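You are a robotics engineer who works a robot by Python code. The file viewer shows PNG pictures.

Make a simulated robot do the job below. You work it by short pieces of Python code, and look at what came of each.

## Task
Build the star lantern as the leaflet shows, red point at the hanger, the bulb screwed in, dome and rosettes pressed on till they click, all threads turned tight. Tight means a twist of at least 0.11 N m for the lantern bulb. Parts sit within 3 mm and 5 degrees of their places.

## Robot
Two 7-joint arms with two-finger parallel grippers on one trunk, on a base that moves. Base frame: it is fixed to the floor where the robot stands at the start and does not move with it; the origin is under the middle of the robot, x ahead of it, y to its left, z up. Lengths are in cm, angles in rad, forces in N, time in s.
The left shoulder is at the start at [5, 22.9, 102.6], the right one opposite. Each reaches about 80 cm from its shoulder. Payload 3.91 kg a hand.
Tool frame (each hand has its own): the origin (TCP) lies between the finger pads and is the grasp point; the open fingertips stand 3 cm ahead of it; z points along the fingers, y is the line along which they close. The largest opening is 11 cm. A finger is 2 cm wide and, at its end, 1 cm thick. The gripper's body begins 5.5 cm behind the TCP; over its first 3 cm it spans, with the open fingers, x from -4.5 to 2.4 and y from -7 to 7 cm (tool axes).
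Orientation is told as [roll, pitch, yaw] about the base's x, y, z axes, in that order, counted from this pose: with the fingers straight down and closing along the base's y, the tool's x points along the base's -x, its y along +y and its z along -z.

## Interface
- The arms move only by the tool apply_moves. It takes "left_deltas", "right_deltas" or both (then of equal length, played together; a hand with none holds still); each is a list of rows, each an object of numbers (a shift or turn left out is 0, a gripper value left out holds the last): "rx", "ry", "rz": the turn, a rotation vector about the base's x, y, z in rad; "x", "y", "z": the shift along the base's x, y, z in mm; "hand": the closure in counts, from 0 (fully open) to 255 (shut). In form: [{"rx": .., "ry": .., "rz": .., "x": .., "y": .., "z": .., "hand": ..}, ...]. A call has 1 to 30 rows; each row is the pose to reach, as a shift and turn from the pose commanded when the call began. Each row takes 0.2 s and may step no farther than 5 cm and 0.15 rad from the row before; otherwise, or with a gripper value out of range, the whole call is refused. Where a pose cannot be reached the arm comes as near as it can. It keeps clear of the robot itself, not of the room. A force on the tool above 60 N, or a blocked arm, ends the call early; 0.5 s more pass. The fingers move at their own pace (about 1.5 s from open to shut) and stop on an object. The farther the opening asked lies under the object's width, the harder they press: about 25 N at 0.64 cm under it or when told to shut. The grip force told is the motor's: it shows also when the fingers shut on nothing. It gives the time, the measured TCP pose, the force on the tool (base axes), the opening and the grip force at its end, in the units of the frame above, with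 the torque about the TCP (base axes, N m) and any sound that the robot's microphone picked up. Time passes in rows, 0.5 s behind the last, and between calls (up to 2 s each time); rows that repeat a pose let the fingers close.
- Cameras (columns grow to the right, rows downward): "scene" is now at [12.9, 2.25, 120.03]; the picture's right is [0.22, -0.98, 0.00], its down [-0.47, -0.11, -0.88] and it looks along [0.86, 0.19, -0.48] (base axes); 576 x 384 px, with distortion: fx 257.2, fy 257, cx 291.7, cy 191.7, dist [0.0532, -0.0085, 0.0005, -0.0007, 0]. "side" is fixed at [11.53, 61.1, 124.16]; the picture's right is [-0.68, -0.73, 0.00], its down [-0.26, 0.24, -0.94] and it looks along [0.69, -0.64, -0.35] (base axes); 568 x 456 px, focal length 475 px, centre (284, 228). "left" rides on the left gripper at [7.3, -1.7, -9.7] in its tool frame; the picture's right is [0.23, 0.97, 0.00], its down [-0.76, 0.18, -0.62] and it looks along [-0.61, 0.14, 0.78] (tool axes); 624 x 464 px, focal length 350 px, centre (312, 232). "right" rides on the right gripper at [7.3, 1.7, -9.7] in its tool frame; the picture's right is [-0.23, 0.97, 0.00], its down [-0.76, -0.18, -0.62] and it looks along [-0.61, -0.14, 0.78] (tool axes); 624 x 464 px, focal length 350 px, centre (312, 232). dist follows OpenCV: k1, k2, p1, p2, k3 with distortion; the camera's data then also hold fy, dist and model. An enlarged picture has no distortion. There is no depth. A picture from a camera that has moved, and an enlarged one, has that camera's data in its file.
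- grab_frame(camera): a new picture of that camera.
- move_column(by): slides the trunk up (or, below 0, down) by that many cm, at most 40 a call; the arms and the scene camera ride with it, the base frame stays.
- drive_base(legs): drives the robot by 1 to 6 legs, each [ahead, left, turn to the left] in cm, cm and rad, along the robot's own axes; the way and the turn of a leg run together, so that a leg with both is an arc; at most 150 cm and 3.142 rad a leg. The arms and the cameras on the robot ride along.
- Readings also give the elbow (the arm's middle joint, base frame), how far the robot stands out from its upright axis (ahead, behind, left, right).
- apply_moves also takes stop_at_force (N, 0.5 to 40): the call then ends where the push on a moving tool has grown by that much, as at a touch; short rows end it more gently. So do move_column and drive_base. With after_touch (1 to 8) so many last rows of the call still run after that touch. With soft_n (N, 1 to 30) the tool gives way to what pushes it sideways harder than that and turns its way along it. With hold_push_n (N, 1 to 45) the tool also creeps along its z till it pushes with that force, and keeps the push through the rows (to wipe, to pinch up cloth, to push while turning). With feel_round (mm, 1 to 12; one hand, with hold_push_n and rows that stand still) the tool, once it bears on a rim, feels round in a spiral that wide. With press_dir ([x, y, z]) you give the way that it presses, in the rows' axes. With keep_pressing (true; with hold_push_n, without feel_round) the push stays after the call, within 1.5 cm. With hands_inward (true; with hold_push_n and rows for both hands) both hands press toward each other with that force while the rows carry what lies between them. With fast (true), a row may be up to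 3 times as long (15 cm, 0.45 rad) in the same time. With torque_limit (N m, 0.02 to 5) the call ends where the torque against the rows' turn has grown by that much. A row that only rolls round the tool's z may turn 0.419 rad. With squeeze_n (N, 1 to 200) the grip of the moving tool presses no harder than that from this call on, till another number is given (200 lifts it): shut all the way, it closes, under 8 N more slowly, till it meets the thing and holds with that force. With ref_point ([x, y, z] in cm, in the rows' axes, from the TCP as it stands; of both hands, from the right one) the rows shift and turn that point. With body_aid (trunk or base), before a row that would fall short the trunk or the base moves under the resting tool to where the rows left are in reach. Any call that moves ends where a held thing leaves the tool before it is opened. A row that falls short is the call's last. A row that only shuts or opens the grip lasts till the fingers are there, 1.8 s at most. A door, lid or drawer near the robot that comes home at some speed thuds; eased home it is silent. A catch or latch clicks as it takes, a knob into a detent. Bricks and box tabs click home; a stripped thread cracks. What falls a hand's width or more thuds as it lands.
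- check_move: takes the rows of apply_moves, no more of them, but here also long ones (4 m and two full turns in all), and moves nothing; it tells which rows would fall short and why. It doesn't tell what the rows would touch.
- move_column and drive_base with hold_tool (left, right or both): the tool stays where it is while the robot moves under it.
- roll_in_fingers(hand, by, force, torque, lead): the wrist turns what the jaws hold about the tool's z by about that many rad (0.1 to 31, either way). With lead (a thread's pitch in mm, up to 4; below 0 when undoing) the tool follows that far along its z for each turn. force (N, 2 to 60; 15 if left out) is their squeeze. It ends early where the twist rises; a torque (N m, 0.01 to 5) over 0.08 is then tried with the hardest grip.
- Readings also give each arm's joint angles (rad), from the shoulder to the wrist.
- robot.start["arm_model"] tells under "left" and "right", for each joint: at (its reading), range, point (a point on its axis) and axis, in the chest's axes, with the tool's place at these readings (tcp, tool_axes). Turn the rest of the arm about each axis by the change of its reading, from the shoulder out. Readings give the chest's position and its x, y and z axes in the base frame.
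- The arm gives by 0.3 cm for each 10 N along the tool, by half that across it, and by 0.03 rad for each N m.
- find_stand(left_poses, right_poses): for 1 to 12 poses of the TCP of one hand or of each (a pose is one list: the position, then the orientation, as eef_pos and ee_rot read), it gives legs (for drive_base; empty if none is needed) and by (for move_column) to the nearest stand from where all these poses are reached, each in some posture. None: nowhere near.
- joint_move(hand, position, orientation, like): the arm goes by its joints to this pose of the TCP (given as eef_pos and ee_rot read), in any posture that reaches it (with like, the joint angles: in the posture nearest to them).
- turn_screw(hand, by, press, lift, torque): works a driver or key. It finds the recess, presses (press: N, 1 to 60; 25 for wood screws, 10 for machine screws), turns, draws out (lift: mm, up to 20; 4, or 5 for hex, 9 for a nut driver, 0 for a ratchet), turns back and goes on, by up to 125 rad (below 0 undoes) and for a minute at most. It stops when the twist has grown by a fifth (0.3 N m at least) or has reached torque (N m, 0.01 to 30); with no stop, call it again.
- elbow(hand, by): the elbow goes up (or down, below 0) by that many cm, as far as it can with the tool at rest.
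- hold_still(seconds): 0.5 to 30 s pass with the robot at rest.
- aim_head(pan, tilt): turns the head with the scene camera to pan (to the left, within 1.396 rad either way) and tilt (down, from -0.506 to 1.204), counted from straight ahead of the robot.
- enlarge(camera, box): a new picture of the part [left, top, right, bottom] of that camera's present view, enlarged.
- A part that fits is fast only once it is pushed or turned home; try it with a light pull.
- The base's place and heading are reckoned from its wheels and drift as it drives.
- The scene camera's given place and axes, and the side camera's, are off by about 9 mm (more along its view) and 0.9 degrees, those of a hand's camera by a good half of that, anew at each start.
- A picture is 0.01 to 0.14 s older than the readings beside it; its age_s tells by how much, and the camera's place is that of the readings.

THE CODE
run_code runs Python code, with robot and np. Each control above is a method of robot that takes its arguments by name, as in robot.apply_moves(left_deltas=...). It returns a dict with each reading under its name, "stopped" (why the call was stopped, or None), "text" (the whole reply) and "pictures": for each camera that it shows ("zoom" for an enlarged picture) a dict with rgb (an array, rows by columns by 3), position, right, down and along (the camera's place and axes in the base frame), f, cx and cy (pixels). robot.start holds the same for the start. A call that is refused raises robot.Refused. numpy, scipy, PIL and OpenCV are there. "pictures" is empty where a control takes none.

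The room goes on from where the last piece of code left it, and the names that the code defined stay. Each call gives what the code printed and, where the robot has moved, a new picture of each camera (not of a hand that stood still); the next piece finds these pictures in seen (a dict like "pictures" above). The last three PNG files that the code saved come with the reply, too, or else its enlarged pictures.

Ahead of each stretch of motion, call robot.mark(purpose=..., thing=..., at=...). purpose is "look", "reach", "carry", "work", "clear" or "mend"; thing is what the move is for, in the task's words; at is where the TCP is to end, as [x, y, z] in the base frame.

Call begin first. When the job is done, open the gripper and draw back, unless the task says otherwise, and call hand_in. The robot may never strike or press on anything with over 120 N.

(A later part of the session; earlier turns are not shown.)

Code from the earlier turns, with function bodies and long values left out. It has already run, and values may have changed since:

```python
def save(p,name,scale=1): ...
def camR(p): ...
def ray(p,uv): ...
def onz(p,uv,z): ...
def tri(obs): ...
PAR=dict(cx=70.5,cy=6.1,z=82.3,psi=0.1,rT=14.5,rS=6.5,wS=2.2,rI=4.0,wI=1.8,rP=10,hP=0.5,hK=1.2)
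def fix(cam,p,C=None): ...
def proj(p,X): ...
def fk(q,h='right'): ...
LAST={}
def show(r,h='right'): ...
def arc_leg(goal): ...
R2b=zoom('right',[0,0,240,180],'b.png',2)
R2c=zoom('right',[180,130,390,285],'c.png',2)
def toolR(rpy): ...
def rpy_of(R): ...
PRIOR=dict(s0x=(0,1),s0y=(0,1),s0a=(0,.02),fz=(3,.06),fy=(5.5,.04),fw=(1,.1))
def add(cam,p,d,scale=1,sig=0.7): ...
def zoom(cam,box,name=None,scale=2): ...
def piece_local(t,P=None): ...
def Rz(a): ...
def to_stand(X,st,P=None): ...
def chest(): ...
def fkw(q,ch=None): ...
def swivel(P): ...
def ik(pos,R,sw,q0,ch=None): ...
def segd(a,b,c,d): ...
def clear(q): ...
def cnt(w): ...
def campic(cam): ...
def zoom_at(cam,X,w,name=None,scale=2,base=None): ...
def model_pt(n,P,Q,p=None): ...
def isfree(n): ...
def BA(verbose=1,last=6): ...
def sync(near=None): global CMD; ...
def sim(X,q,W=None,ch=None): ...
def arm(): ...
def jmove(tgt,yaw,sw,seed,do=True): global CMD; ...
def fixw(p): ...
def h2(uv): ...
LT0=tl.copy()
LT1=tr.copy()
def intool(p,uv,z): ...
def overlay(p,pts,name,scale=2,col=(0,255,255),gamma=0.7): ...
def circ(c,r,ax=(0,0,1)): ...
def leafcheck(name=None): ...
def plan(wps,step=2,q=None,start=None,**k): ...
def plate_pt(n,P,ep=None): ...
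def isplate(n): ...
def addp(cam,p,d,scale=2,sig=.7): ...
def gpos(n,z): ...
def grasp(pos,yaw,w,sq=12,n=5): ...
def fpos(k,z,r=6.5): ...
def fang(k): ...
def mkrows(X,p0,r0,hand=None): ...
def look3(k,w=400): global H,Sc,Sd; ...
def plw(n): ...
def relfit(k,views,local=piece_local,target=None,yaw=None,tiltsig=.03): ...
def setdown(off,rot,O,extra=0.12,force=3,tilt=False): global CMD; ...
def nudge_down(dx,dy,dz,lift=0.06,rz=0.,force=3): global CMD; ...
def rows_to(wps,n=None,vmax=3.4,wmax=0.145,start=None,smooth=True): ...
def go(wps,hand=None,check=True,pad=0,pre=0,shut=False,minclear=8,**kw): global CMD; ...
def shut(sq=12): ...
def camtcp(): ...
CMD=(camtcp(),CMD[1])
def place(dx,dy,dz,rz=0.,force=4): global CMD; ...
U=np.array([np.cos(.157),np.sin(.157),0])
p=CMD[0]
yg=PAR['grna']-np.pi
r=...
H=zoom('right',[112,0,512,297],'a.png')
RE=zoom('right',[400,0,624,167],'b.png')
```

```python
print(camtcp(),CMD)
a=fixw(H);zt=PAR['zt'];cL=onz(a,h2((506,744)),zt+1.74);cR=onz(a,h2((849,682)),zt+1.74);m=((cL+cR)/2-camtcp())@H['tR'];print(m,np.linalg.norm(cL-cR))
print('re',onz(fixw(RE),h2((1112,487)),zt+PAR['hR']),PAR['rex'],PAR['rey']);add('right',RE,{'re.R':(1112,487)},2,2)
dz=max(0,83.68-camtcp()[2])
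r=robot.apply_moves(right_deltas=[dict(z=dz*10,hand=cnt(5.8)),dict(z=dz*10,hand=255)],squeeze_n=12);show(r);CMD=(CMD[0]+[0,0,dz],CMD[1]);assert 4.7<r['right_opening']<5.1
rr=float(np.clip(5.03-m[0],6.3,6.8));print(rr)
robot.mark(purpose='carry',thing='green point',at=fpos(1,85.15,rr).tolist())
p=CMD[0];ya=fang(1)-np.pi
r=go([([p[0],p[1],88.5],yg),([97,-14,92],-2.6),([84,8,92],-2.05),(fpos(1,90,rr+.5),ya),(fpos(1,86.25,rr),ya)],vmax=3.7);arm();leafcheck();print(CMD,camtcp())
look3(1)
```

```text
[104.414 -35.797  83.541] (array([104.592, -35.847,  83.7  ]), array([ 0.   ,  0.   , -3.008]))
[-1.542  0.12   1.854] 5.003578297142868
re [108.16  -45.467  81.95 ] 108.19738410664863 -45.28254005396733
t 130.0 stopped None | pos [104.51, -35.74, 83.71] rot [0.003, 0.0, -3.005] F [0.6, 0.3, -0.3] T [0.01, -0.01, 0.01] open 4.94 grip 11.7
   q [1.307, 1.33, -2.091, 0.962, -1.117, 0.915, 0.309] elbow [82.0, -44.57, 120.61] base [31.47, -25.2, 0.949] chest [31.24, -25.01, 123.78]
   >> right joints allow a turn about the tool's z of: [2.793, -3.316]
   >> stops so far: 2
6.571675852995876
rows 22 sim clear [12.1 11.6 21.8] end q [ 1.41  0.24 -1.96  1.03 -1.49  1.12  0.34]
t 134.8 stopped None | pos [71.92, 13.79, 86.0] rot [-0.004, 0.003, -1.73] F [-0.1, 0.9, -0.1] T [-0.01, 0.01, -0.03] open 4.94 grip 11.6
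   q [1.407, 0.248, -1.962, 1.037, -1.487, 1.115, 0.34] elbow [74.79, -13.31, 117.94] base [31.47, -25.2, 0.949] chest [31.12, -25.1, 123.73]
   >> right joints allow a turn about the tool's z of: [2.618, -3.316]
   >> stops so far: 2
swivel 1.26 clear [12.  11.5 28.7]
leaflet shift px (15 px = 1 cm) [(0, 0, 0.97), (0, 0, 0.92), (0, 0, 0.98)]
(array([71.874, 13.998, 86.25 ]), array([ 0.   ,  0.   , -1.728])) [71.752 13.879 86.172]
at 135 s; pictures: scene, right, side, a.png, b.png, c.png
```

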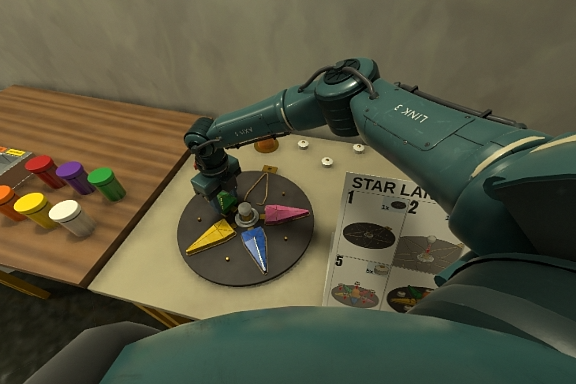

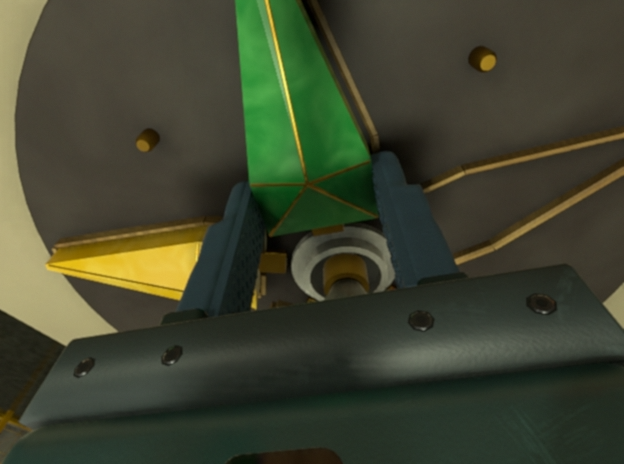

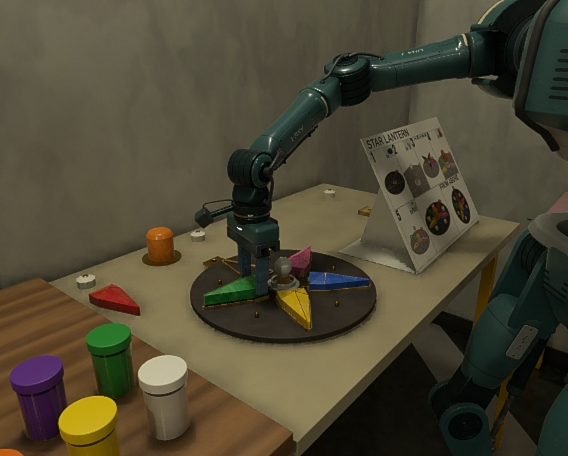

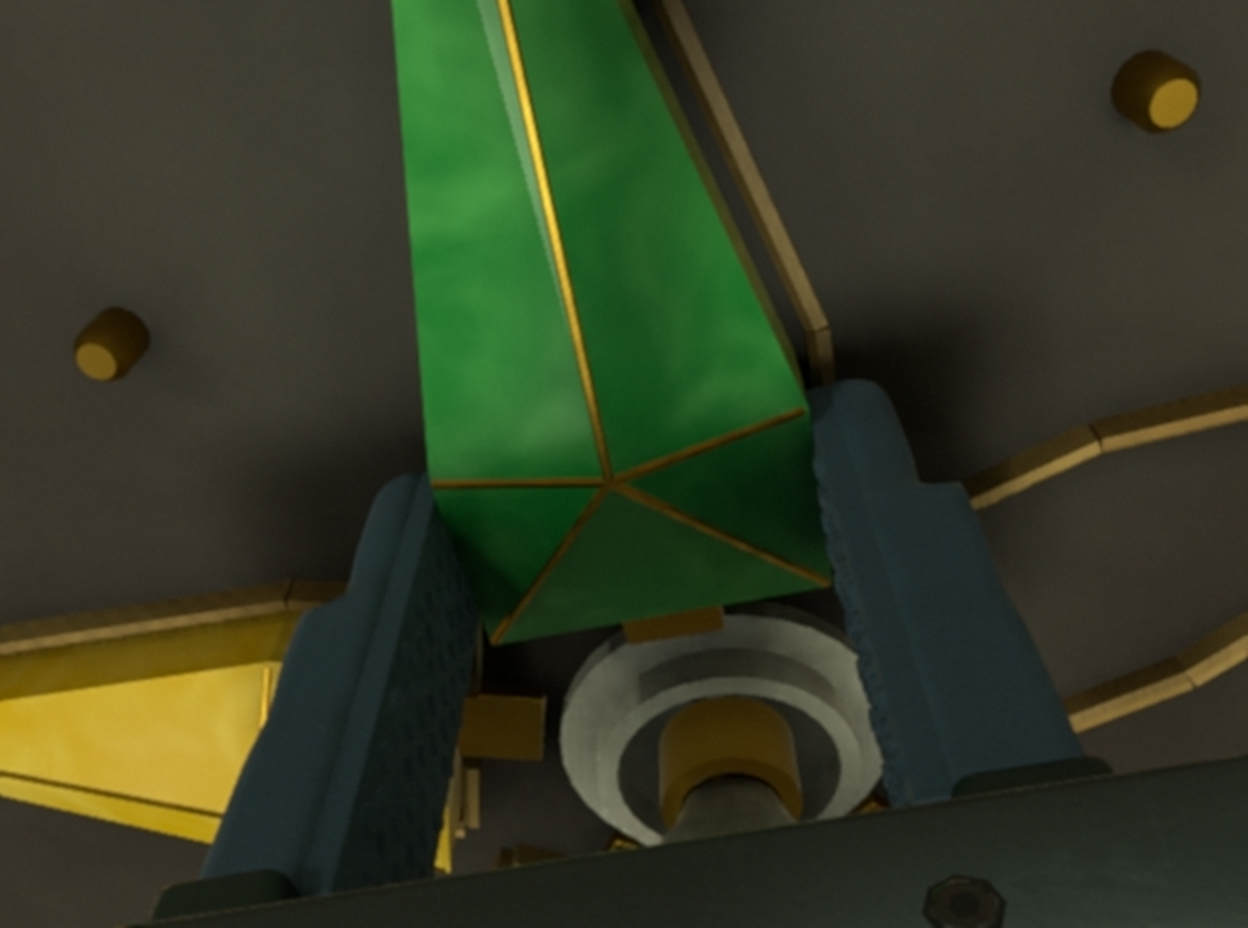

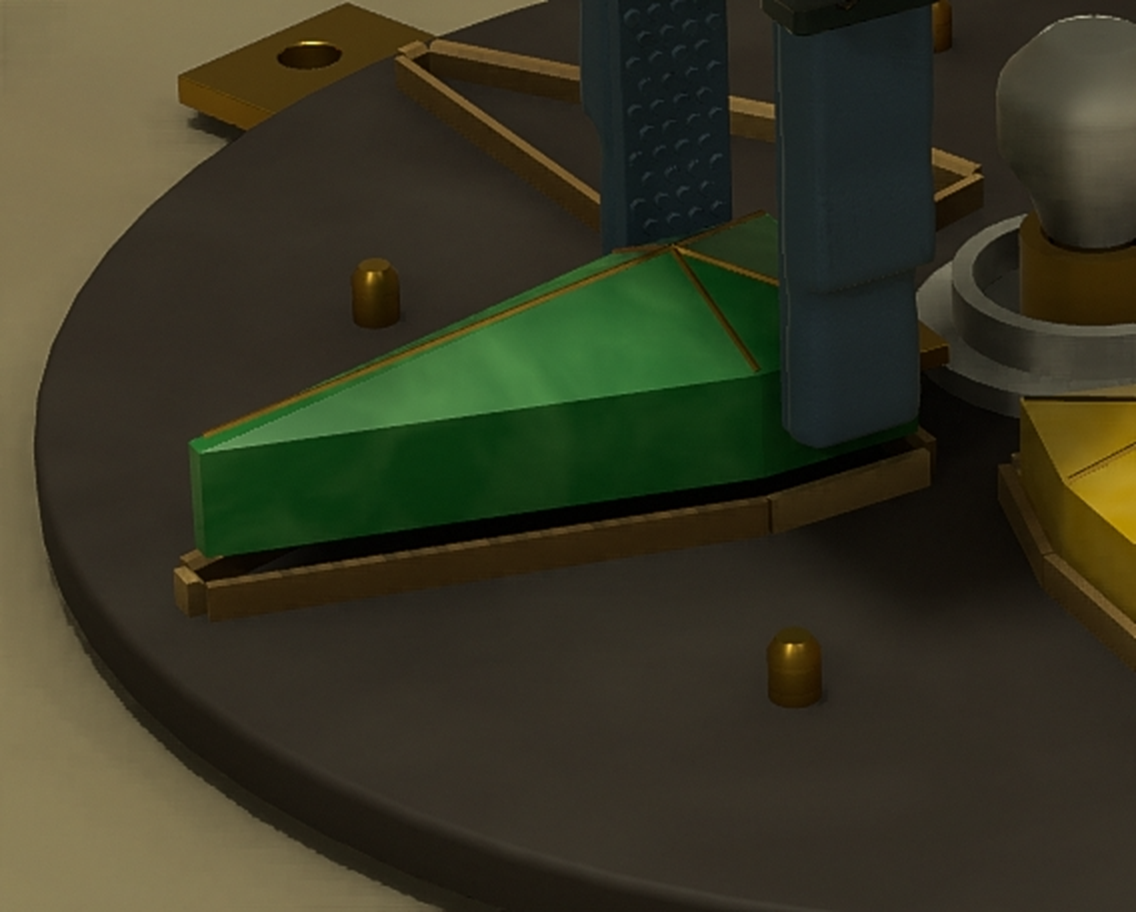

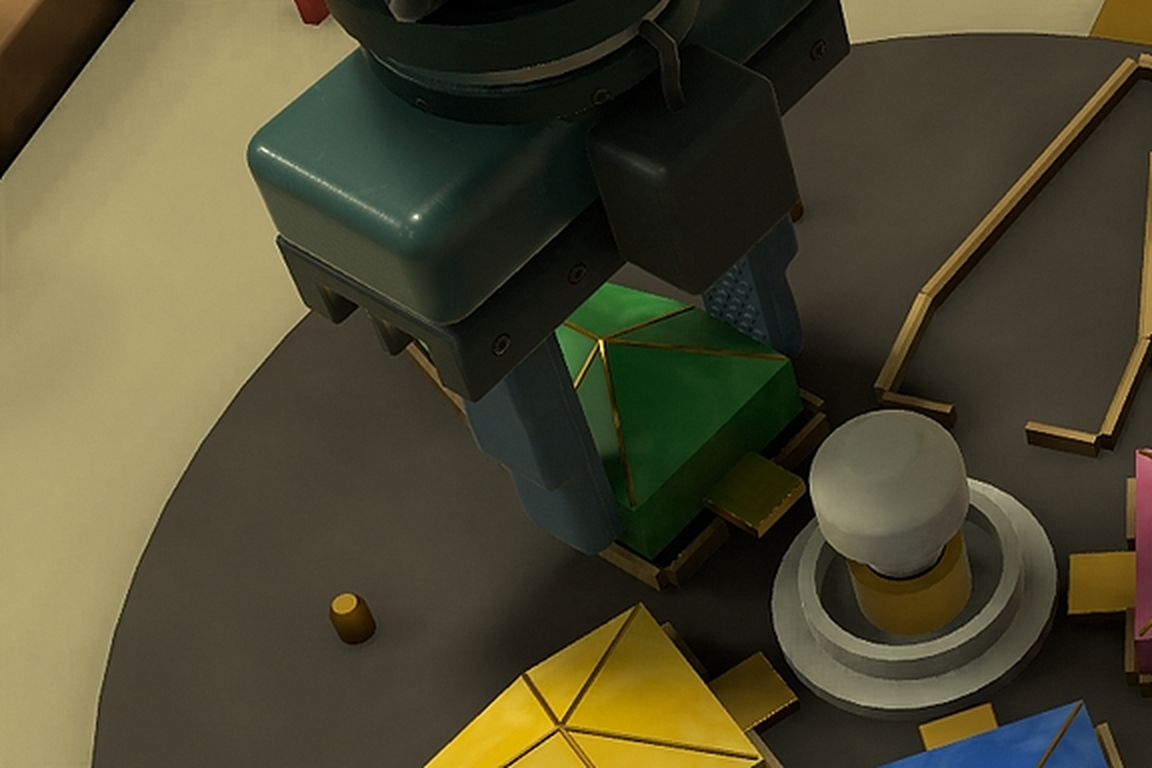

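```python
off,rot,O=relfit(1,[(H,dict(SR1=(821,330),P0=(1172,104),P1=(95,361),SL0=(1100,444),SR0=(1191,680),SR2=(286,603)),dict(A=(609,483),sL=(428,485),sR=(809,410),cL=(492,645),cR=(836,586))),
(Sd,dict(T1=(183,575),SL1=(770,499),IL1=(932,446),T0=(413,47),IR0=(979,171),SR2=(1045,556),P0=(375,264),P1=(795,635)),dict(T=(195,446),Tb=(200,551),A=(675,247),sL=(761,375),cR=(764,211))),
(Sc,dict(IL1=(664,571),IR1=(824,408),IL0=(880,391),SL0=(925,294),IR0=(1104,436),P1=(345,604)),dict(A=(602,342),cL=(633,510),cR=(790,359),cLb=(652,560),cRb=(803,410)))])
```

```text
right rms 1.14 worst cR 2.6 [ 0.019 -0.134  0.11 ] [-0.796  2.394 -0.391]
side rms 1.35 worst SL1 2.2 [ 0.015 -0.017  0.06 ] [-0.446 -0.288 -1.575]
scene rms 1.04 worst IL1 1.7 [0.    0.035 0.03 ] [ 0.116 -0.415  0.366]
offset [-0.206  0.003  0.866] rot [ 0.     0.005 -0.014] sd [0.017 0.016 0.017 0.004 0.005 0.004] | along,across [-0.029  0.204] roll,pitch [0.005 0.001]
at 135 s; pictures: none, as the robot has not moved
```

```python
place(.165,-.02,.85,rz=.006);look3(1)
```

```text
t 136.7 stopped None | pos [72.0, 13.93, 85.29] rot [0.005, 0.003, -1.725] F [1.5, -2.0, 1.8] T [0.09, -0.05, -0.06] open 4.94 grip 11.9
   q [1.391, 0.237, -1.965, 1.011, -1.492, 1.108, 0.326] elbow [74.75, -12.77, 117.66] base [31.47, -25.2, 0.949] chest [31.12, -25.14, 123.73]
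   >> right joints allow a turn about the tool's z of: [2.618, -3.316]
   >> stops so far: 2
moved [ 0.186  0.072 -0.798]
at 137 s; pictures: scene, right, side, a.png, b.png, c.png
```

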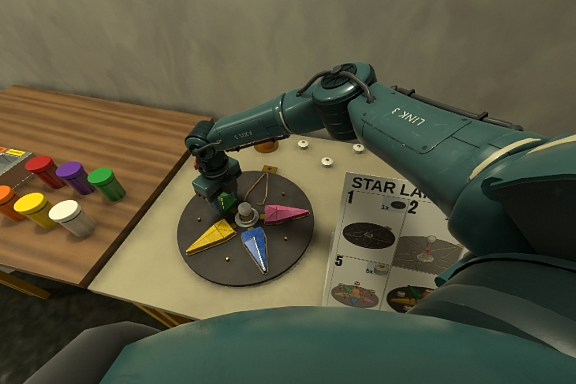

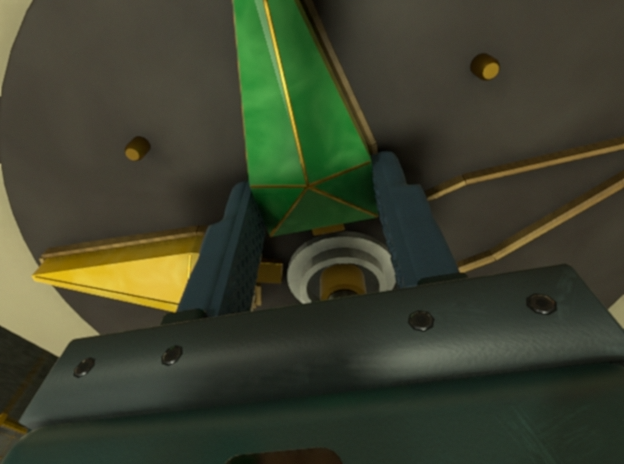

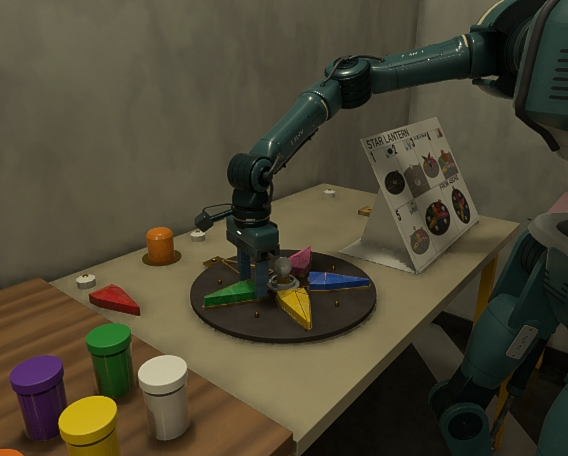

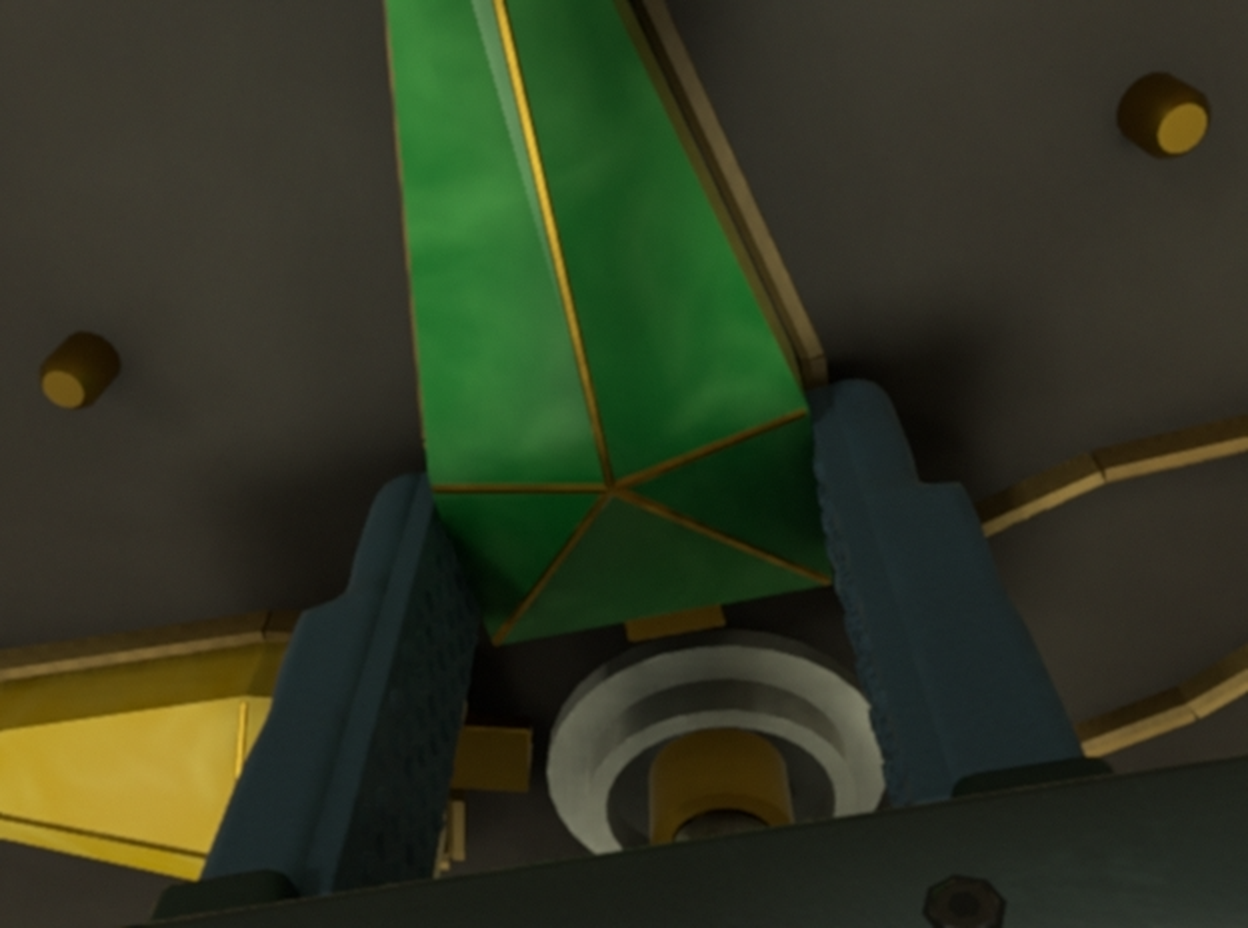

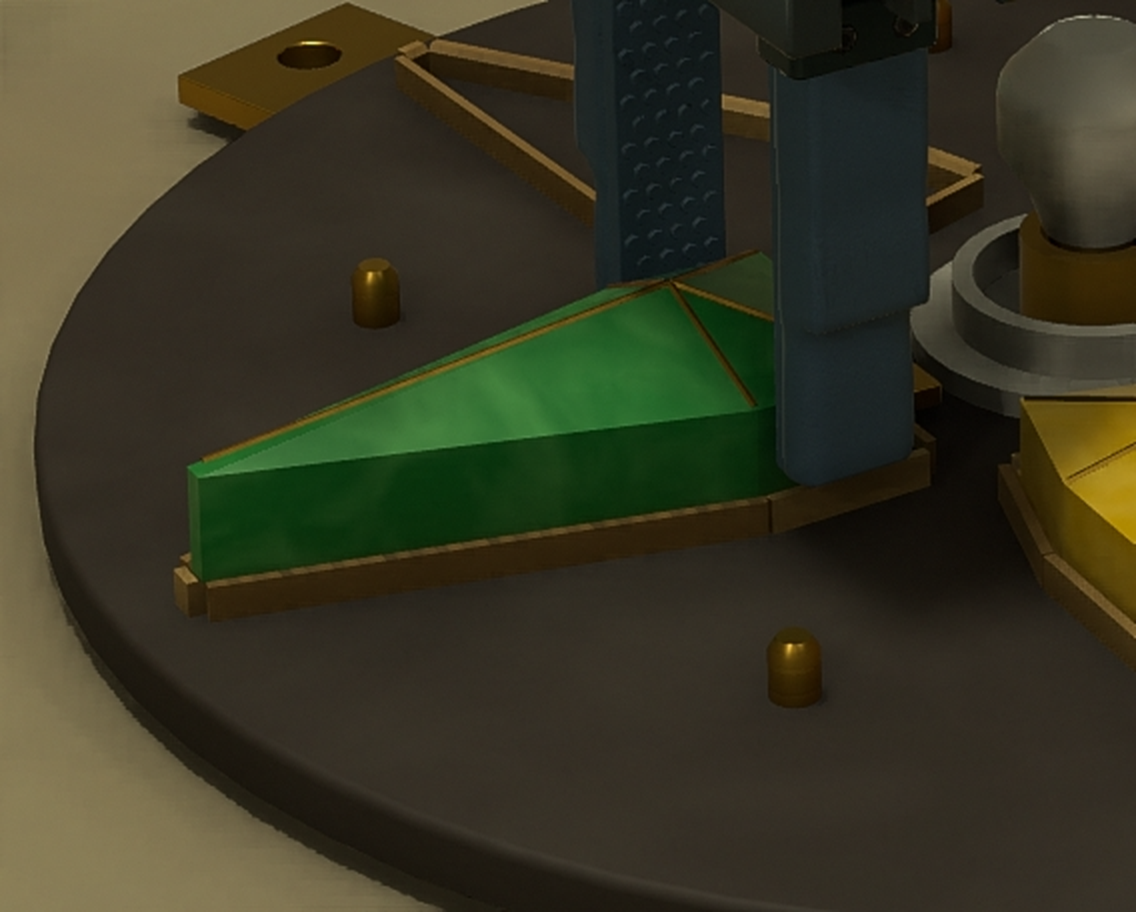

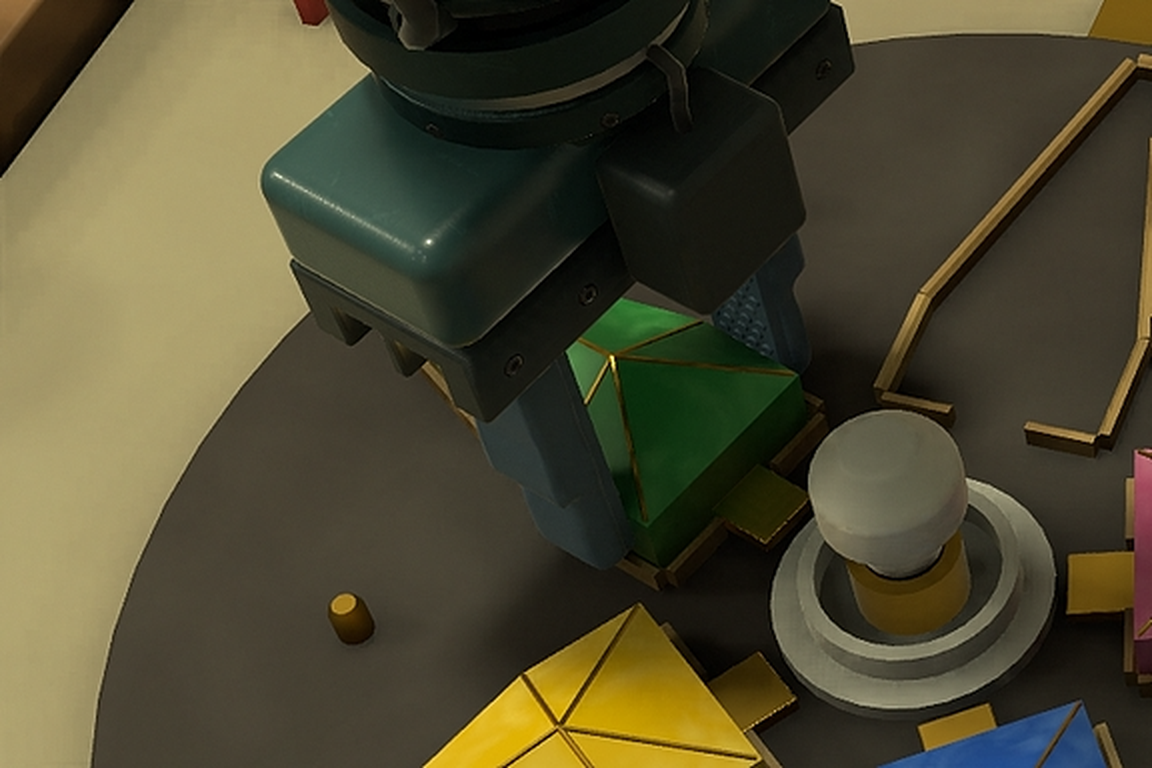

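```python
d=dict(x=.2,y=-1.0,rz=-.004)
r=robot.apply_moves(right_deltas=[dict(d),dict(d,z=-1.2),dict(d,z=-1.2),dict(d,z=-1.2,hand=cnt(6.2))]);show(r);CMD=(CMD[0]+[.02,-.1,-.12],CMD[1]+[0,0,-.004])
look3(1)
def outline(k,dz=0):
    O=fpos(k,PAR['z']-.45+dz,7.87);R=Rz(fang(k));return [np.array([O+R@piece_local(n) for n in('cL','sL','T','sR','cR','cL','A','T')])]
overlay(Sd,outline(1),'b.png');overlay(Sc,outline(1)+outline(2),'c.png')
```

```text
t 137.9 stopped None | pos [71.87, 13.97, 85.13] rot [0.007, 0.001, -1.725] F [0.5, 0.2, 0.8] T [0.0, -0.01, 0.01] open 6.24 grip 0.0
   q [1.388, 0.234, -1.967, 1.012, -1.496, 1.105, 0.33] elbow [74.75, -12.77, 117.66] base [31.47, -25.2, 0.949] chest [31.12, -25.11, 123.72]
   >> left_mean force: [0.02, 0.31, -0.22]
   >> right_mean force: [0.46, -0.29, 0.27]
   >> right joints allow a turn about the tool's z of: [2.618, -3.316]
   >> stops so far: 2
at 138 s; pictures: scene, right, side, a.png, b.png, c.png
```

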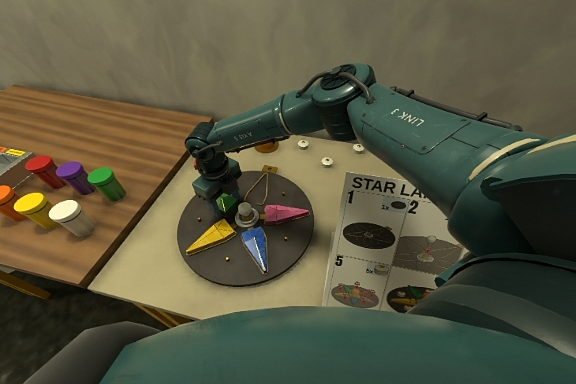

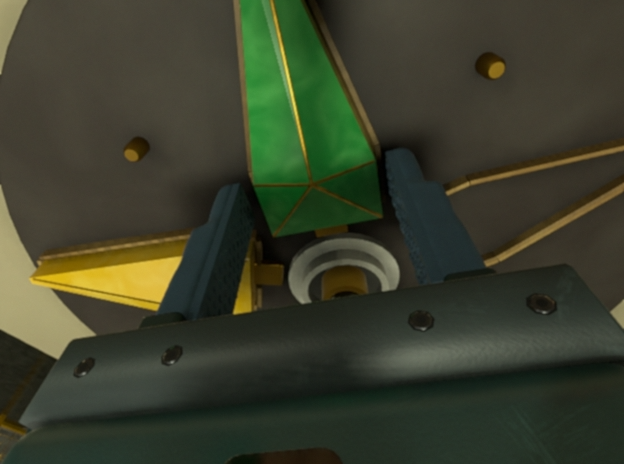

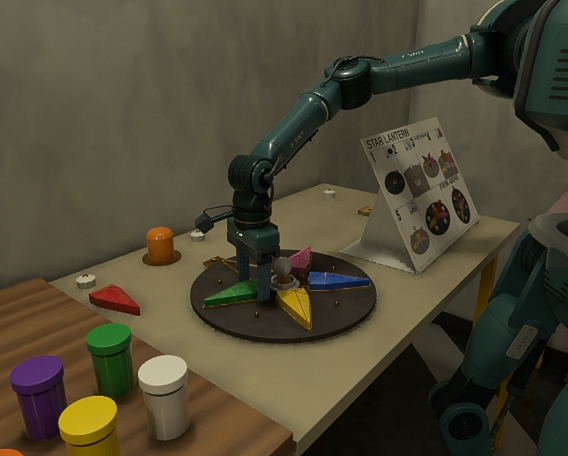

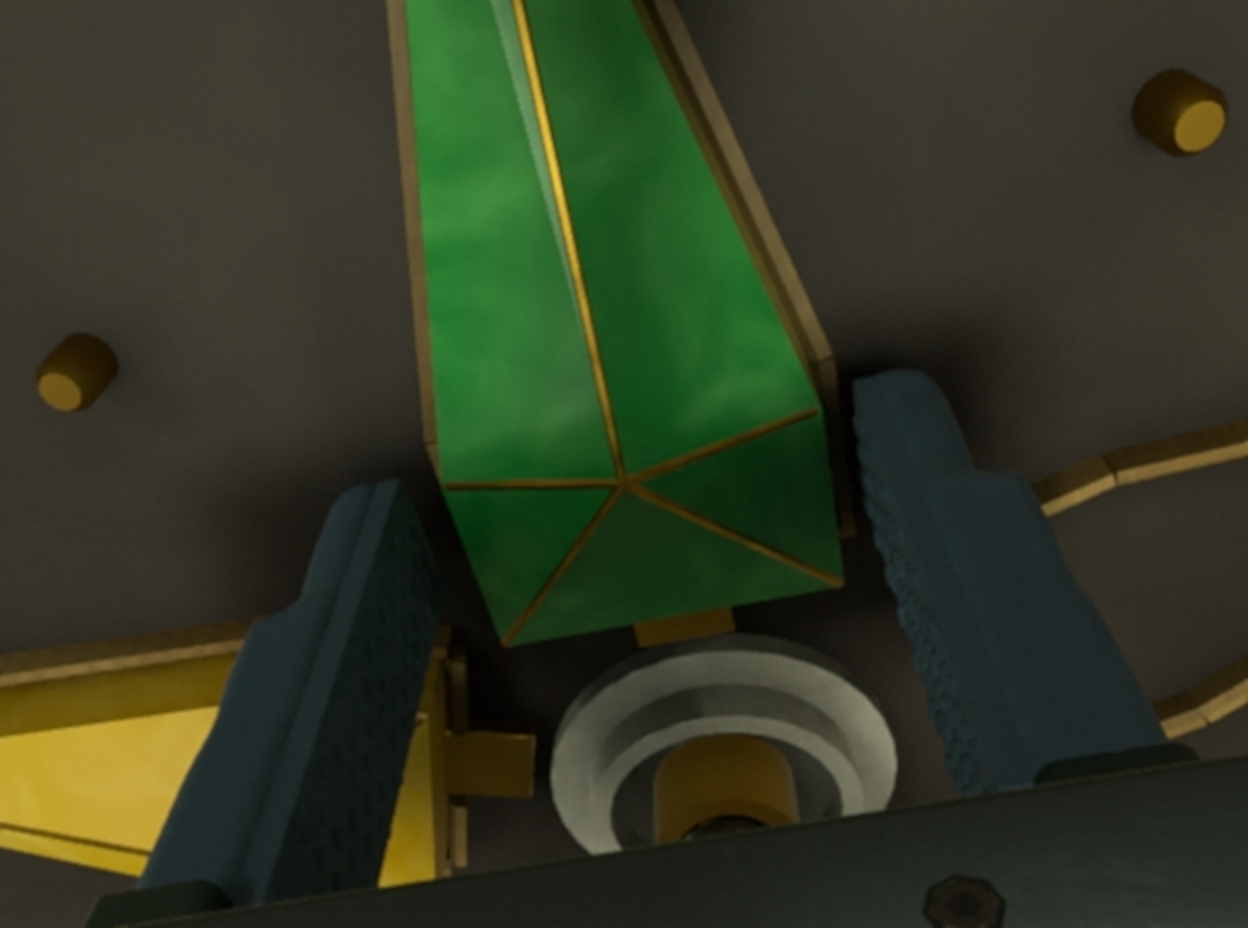

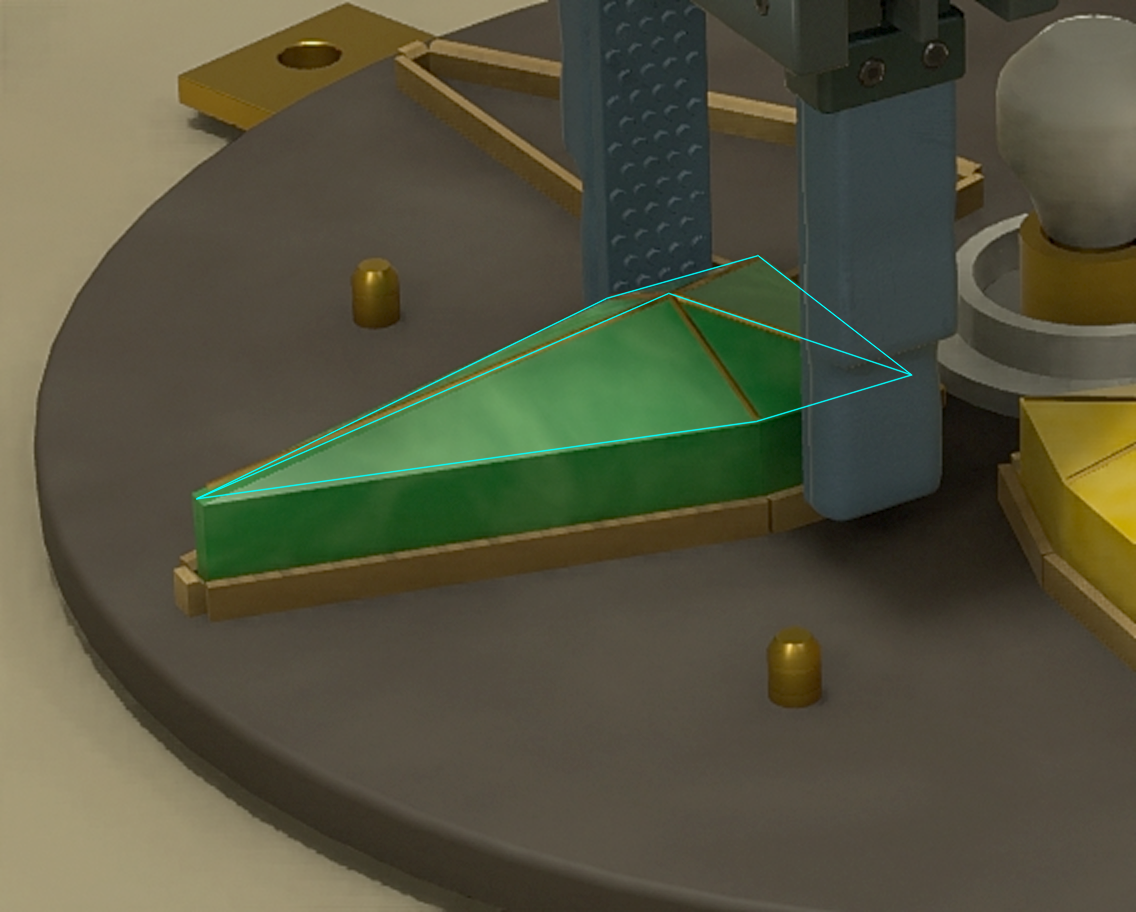

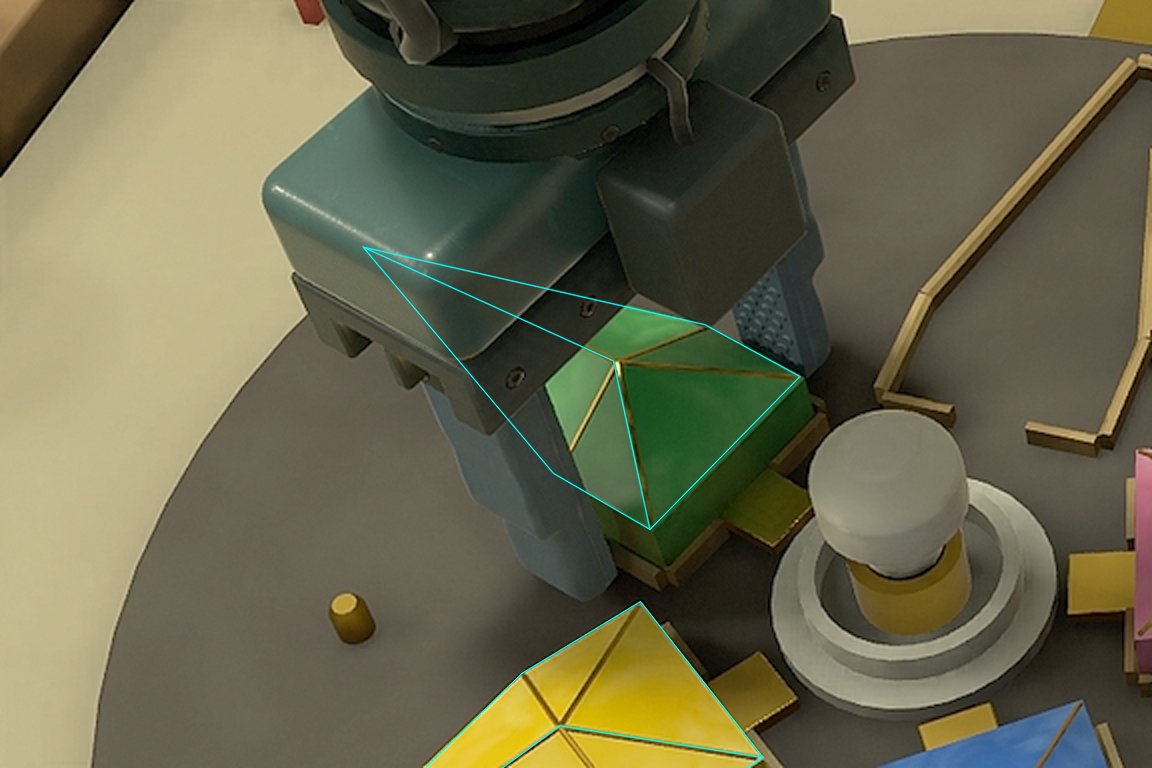

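```python
def stand_of(r):
    if r.get('legs') is None: return None
    x,y,h=LAST['robot x, y, heading']
    for a,l,t in r['legs']:
        x+=a*np.cos(h)-l*np.sin(h);y+=a*np.sin(h)+l*np.cos(h);h+=t
    sh=np.array([x,y,0])+Rz(h)@[5,-22.9,0]
    return np.round([x,y,h],2),r['by'],'u %.1f'%(np.array([x,y,0])@U),'sh',sh[:2].round(1)
for poses in ([[90.7,34.1,83.7]],[[99,34.7,83.4]],[[97,34.7,85]],[[95,34.7,85]],[[93,34.7,85]],[[100.5,17,87]],[[110,-12.5,83.4]],[[112,-12.5,85]],[[108.2,-45.4,83.4]],[[112,-45.4,85]],[[114,-45.4,85]],[[90.7,34.1,83.7],[100.5,17,87],[70.8,7.5,88],[70.8,7.5,96]],[[105,20,87]],[[107,10,87]]):
    r=robot.find_stand(right_poses=[p+[0,0,-2.9] for p in poses]);print(poses,stand_of(r))
```

```text
[[90.7, 34.1, 83.7]] (array([21.92,  0.1 ,  1.47]), -20.0, 'u 21.7', 'sh', array([45.2,  2.8]))
[[99, 34.7, 83.4]] None
[[97, 34.7, 85]] None
[[95, 34.7, 85]] None
[[93, 34.7, 85]] (array([21.92,  0.1 ,  1.47]), -20.0, 'u 21.7', 'sh', array([45.2,  2.8]))
[[100.5, 17, 87]] (array([21.92,  0.1 ,  1.47]), -10.0, 'u 21.7', 'sh', array([45.2,  2.8]))
[[110, -12.5, 83.4]] None
[[112, -12.5, 85]] None
[[108.2, -45.4, 83.4]] (array([ 31.47, -25.2 ,   0.95]), -20.0, 'u 27.1', 'sh', array([ 53. , -34.5]))
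[[112, -45.4, 85]] (array([ 89.79, -85.45,   0.95]), -20.0, 'u 75.3', 'sh', array([111.3, -94.7]))
[[114, -45.4, 85]] (array([ 89.79, -85.45,   0.95]), -20.0, 'u 75.3', 'sh', array([111.3, -94.7]))
[[90.7, 34.1, 83.7], [100.5, 17, 87], [70.8, 7.5, 88], [70.8, 7.5, 96]] (array([21.92,  0.1 ,  1.47]), -20.0, 'u 21.7', 'sh', array([45.2,  2.8]))
[[105, 20, 87]] None
[[107, 10, 87]] None
at 138 s; pictures: scene, side
```

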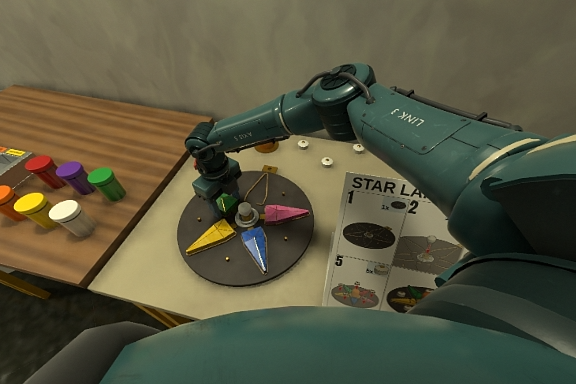

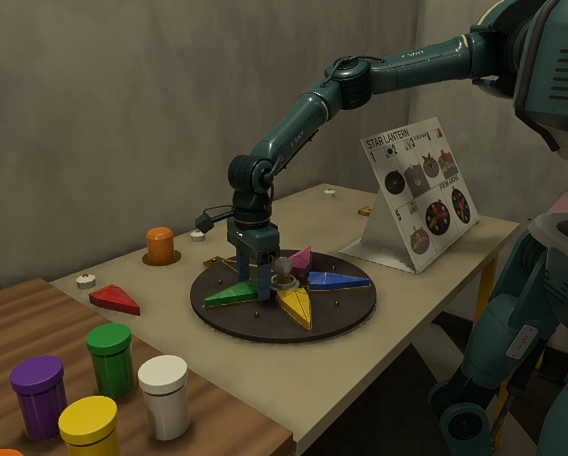

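```python
robot.mark(purpose='reach',thing='red point',at=gpos('red',83.7).tolist())
p=CMD[0]
r=go([([p[0],p[1],90.5],CMD[1][2]),([79,13,97],-2.5)],hand=cnt(6.4));arm()
q=np.array(LAST['right_joint angles'])
for s_ in np.linspace(0,1,9)[1:]:
    c=np.array([31.1,-25.1,123.7])*(1-s_)+s_*np.array([26.7,-3.9,123.7]);ch=(c,Rz(.951+.45*s_))
    q,e=sim([np.r_[CMD[0],CMD[1]]],q,ch=ch)[0];P=fkw(q,ch)[2];print(q.round(2),'%.3f'%e,P[3].round(0),'%.2f'%swivel(P),round(segd(P[1],P[3],LT0,LT1),1),round(segd(P[3],P[5],LT0,LT1),1))
```

```text
rows 10 sim clear [12.5 12.  28.6] end q [ 1.6   0.38 -1.92  1.06 -1.37  1.29  0.95]
t 140.3 stopped None | pos [78.78, 13.05, 96.92] rot [0.001, 0.001, -2.5] F [-0.5, 0.7, 0.1] T [0.0, 0.01, -0.01] open 6.24 grip 0.1
   q [1.595, 0.384, -1.909, 1.07, -1.391, 1.293, 0.965] elbow [77.72, -15.92, 123.67] base [31.47, -25.2, 0.949] chest [31.13, -25.12, 123.73]
   >> right joints allow a turn about the tool's z of: [2.094, -3.84]
   >> stops so far: 2
swivel 1.27 clear [17.4 17.5 28.7]
[ 1.63  0.58 -1.94  1.27 -1.42  1.27  1.03] 0.000 [ 80. -16. 125.] 1.27 18.1 18.8
[ 1.67  0.76 -1.97  1.45 -1.46  1.25  1.08] 0.000 [ 81. -16. 125.] 1.27 18.4 19.8
[ 1.7   0.94 -2.    1.61 -1.5   1.24  1.12] 0.000 [ 82. -15. 125.] 1.28 18.6 20.3
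[ 1.74  1.12 -2.03  1.74 -1.55  1.25  1.13] 0.000 [ 83. -15. 125.] 1.31 18.5 20.4
[ 1.77  1.31 -2.06  1.86 -1.6   1.28  1.13] 0.000 [ 83. -16. 125.] 1.35 18.1 19.9
[ 1.8   1.52 -2.07  1.96 -1.66  1.32  1.09] 0.000 [ 82. -16. 124.] 1.41 17.3 18.7
[ 1.81  1.73 -2.05  2.04 -1.71  1.38  1.04] 0.000 [ 80. -16. 122.] 1.47 16.2 17.0
[ 1.8   1.94 -2.01  2.1  -1.75  1.42  0.95] 0.000 [ 78. -17. 121.] 1.53 14.9 15.1
at 140 s; pictures: scene, right, side
```

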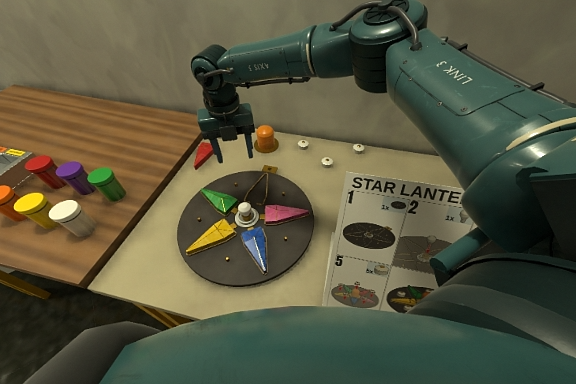

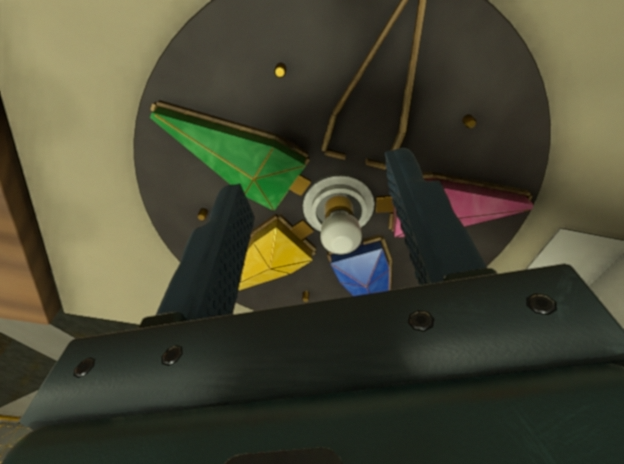

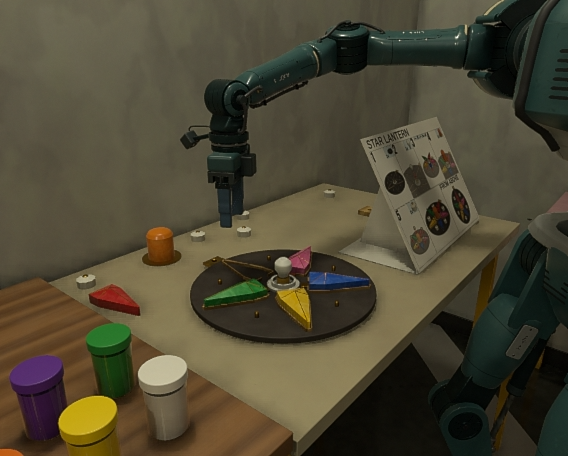

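```python
def arc(a,b):
    th=b[2]-a[2]; d=np.array([b[0]-a[0],b[1]-a[1],0.]); v=Rz(-(a[2]+th/2))@d/np.sinc(th/2/np.pi); return [float(v[0]),float(v[1]),float(th)]
b0=LAST['robot x, y, heading'];mid=(28.9,-15,1.17);b1=(27.2,-4,1.4)
r=robot.drive_base(legs=[arc(b0,mid),arc(mid,b1)],hold_tool='right');show(r)
r=robot.aim_head(pan=float(0.28-r['robot x, y, heading'][2]),tilt=0.88);show(r)
STAND=2;PAR.update(s2x=0,s2y=0,s2a=0);PRIOR.update(s2x=(0,1),s2y=(0,1),s2a=(0,.02))
sync();CMD=(camtcp(),CMD[1]);arm();leafcheck()
H=zoom('right',[120,0,560,327],'a.png');Sc=zoom_at('scene',[80,12,82],260,'b.png');Sd=zoom_at('side',CMD[0],95,'c.png')
```

```text
t 145.6 stopped None | pos [78.59, 13.57, 96.97] rot [-0.001, 0.003, -2.487] F [-0.5, 0.3, -0.1] T [0.02, -0.01, 0.02] open 6.24 grip 0.0
   q [1.834, 1.946, -2.033, 2.114, -1.768, 1.436, 0.965] elbow [77.98, -16.02, 120.3] base [26.64, -3.99, 1.416] chest [26.88, -3.95, 123.62]
   >> stops so far: 2
t 147.0 stopped None | pos [78.59, 13.61, 96.97] rot [-0.001, 0.003, -2.487] F [-0.1, -0.4, 0.0] T [0.02, 0.02, 0.01] open 6.24 grip 0.1
   q [1.834, 1.944, -2.033, 2.114, -1.768, 1.436, 0.967] elbow [78.09, -16.08, 120.53] base [26.63, -3.97, 1.416] chest [26.88, -3.93, 123.62]
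   >> stops so far: 2
swivel 1.54 clear [14.5 14.8 29.4]
leaflet shift px (15 px = 1 cm) [(0, 0, 0.99), (0, 0, 0.98), (0, 0, 0.97)]
at 147 s; pictures: scene, right, left, side, a.png, b.png, c.png
```

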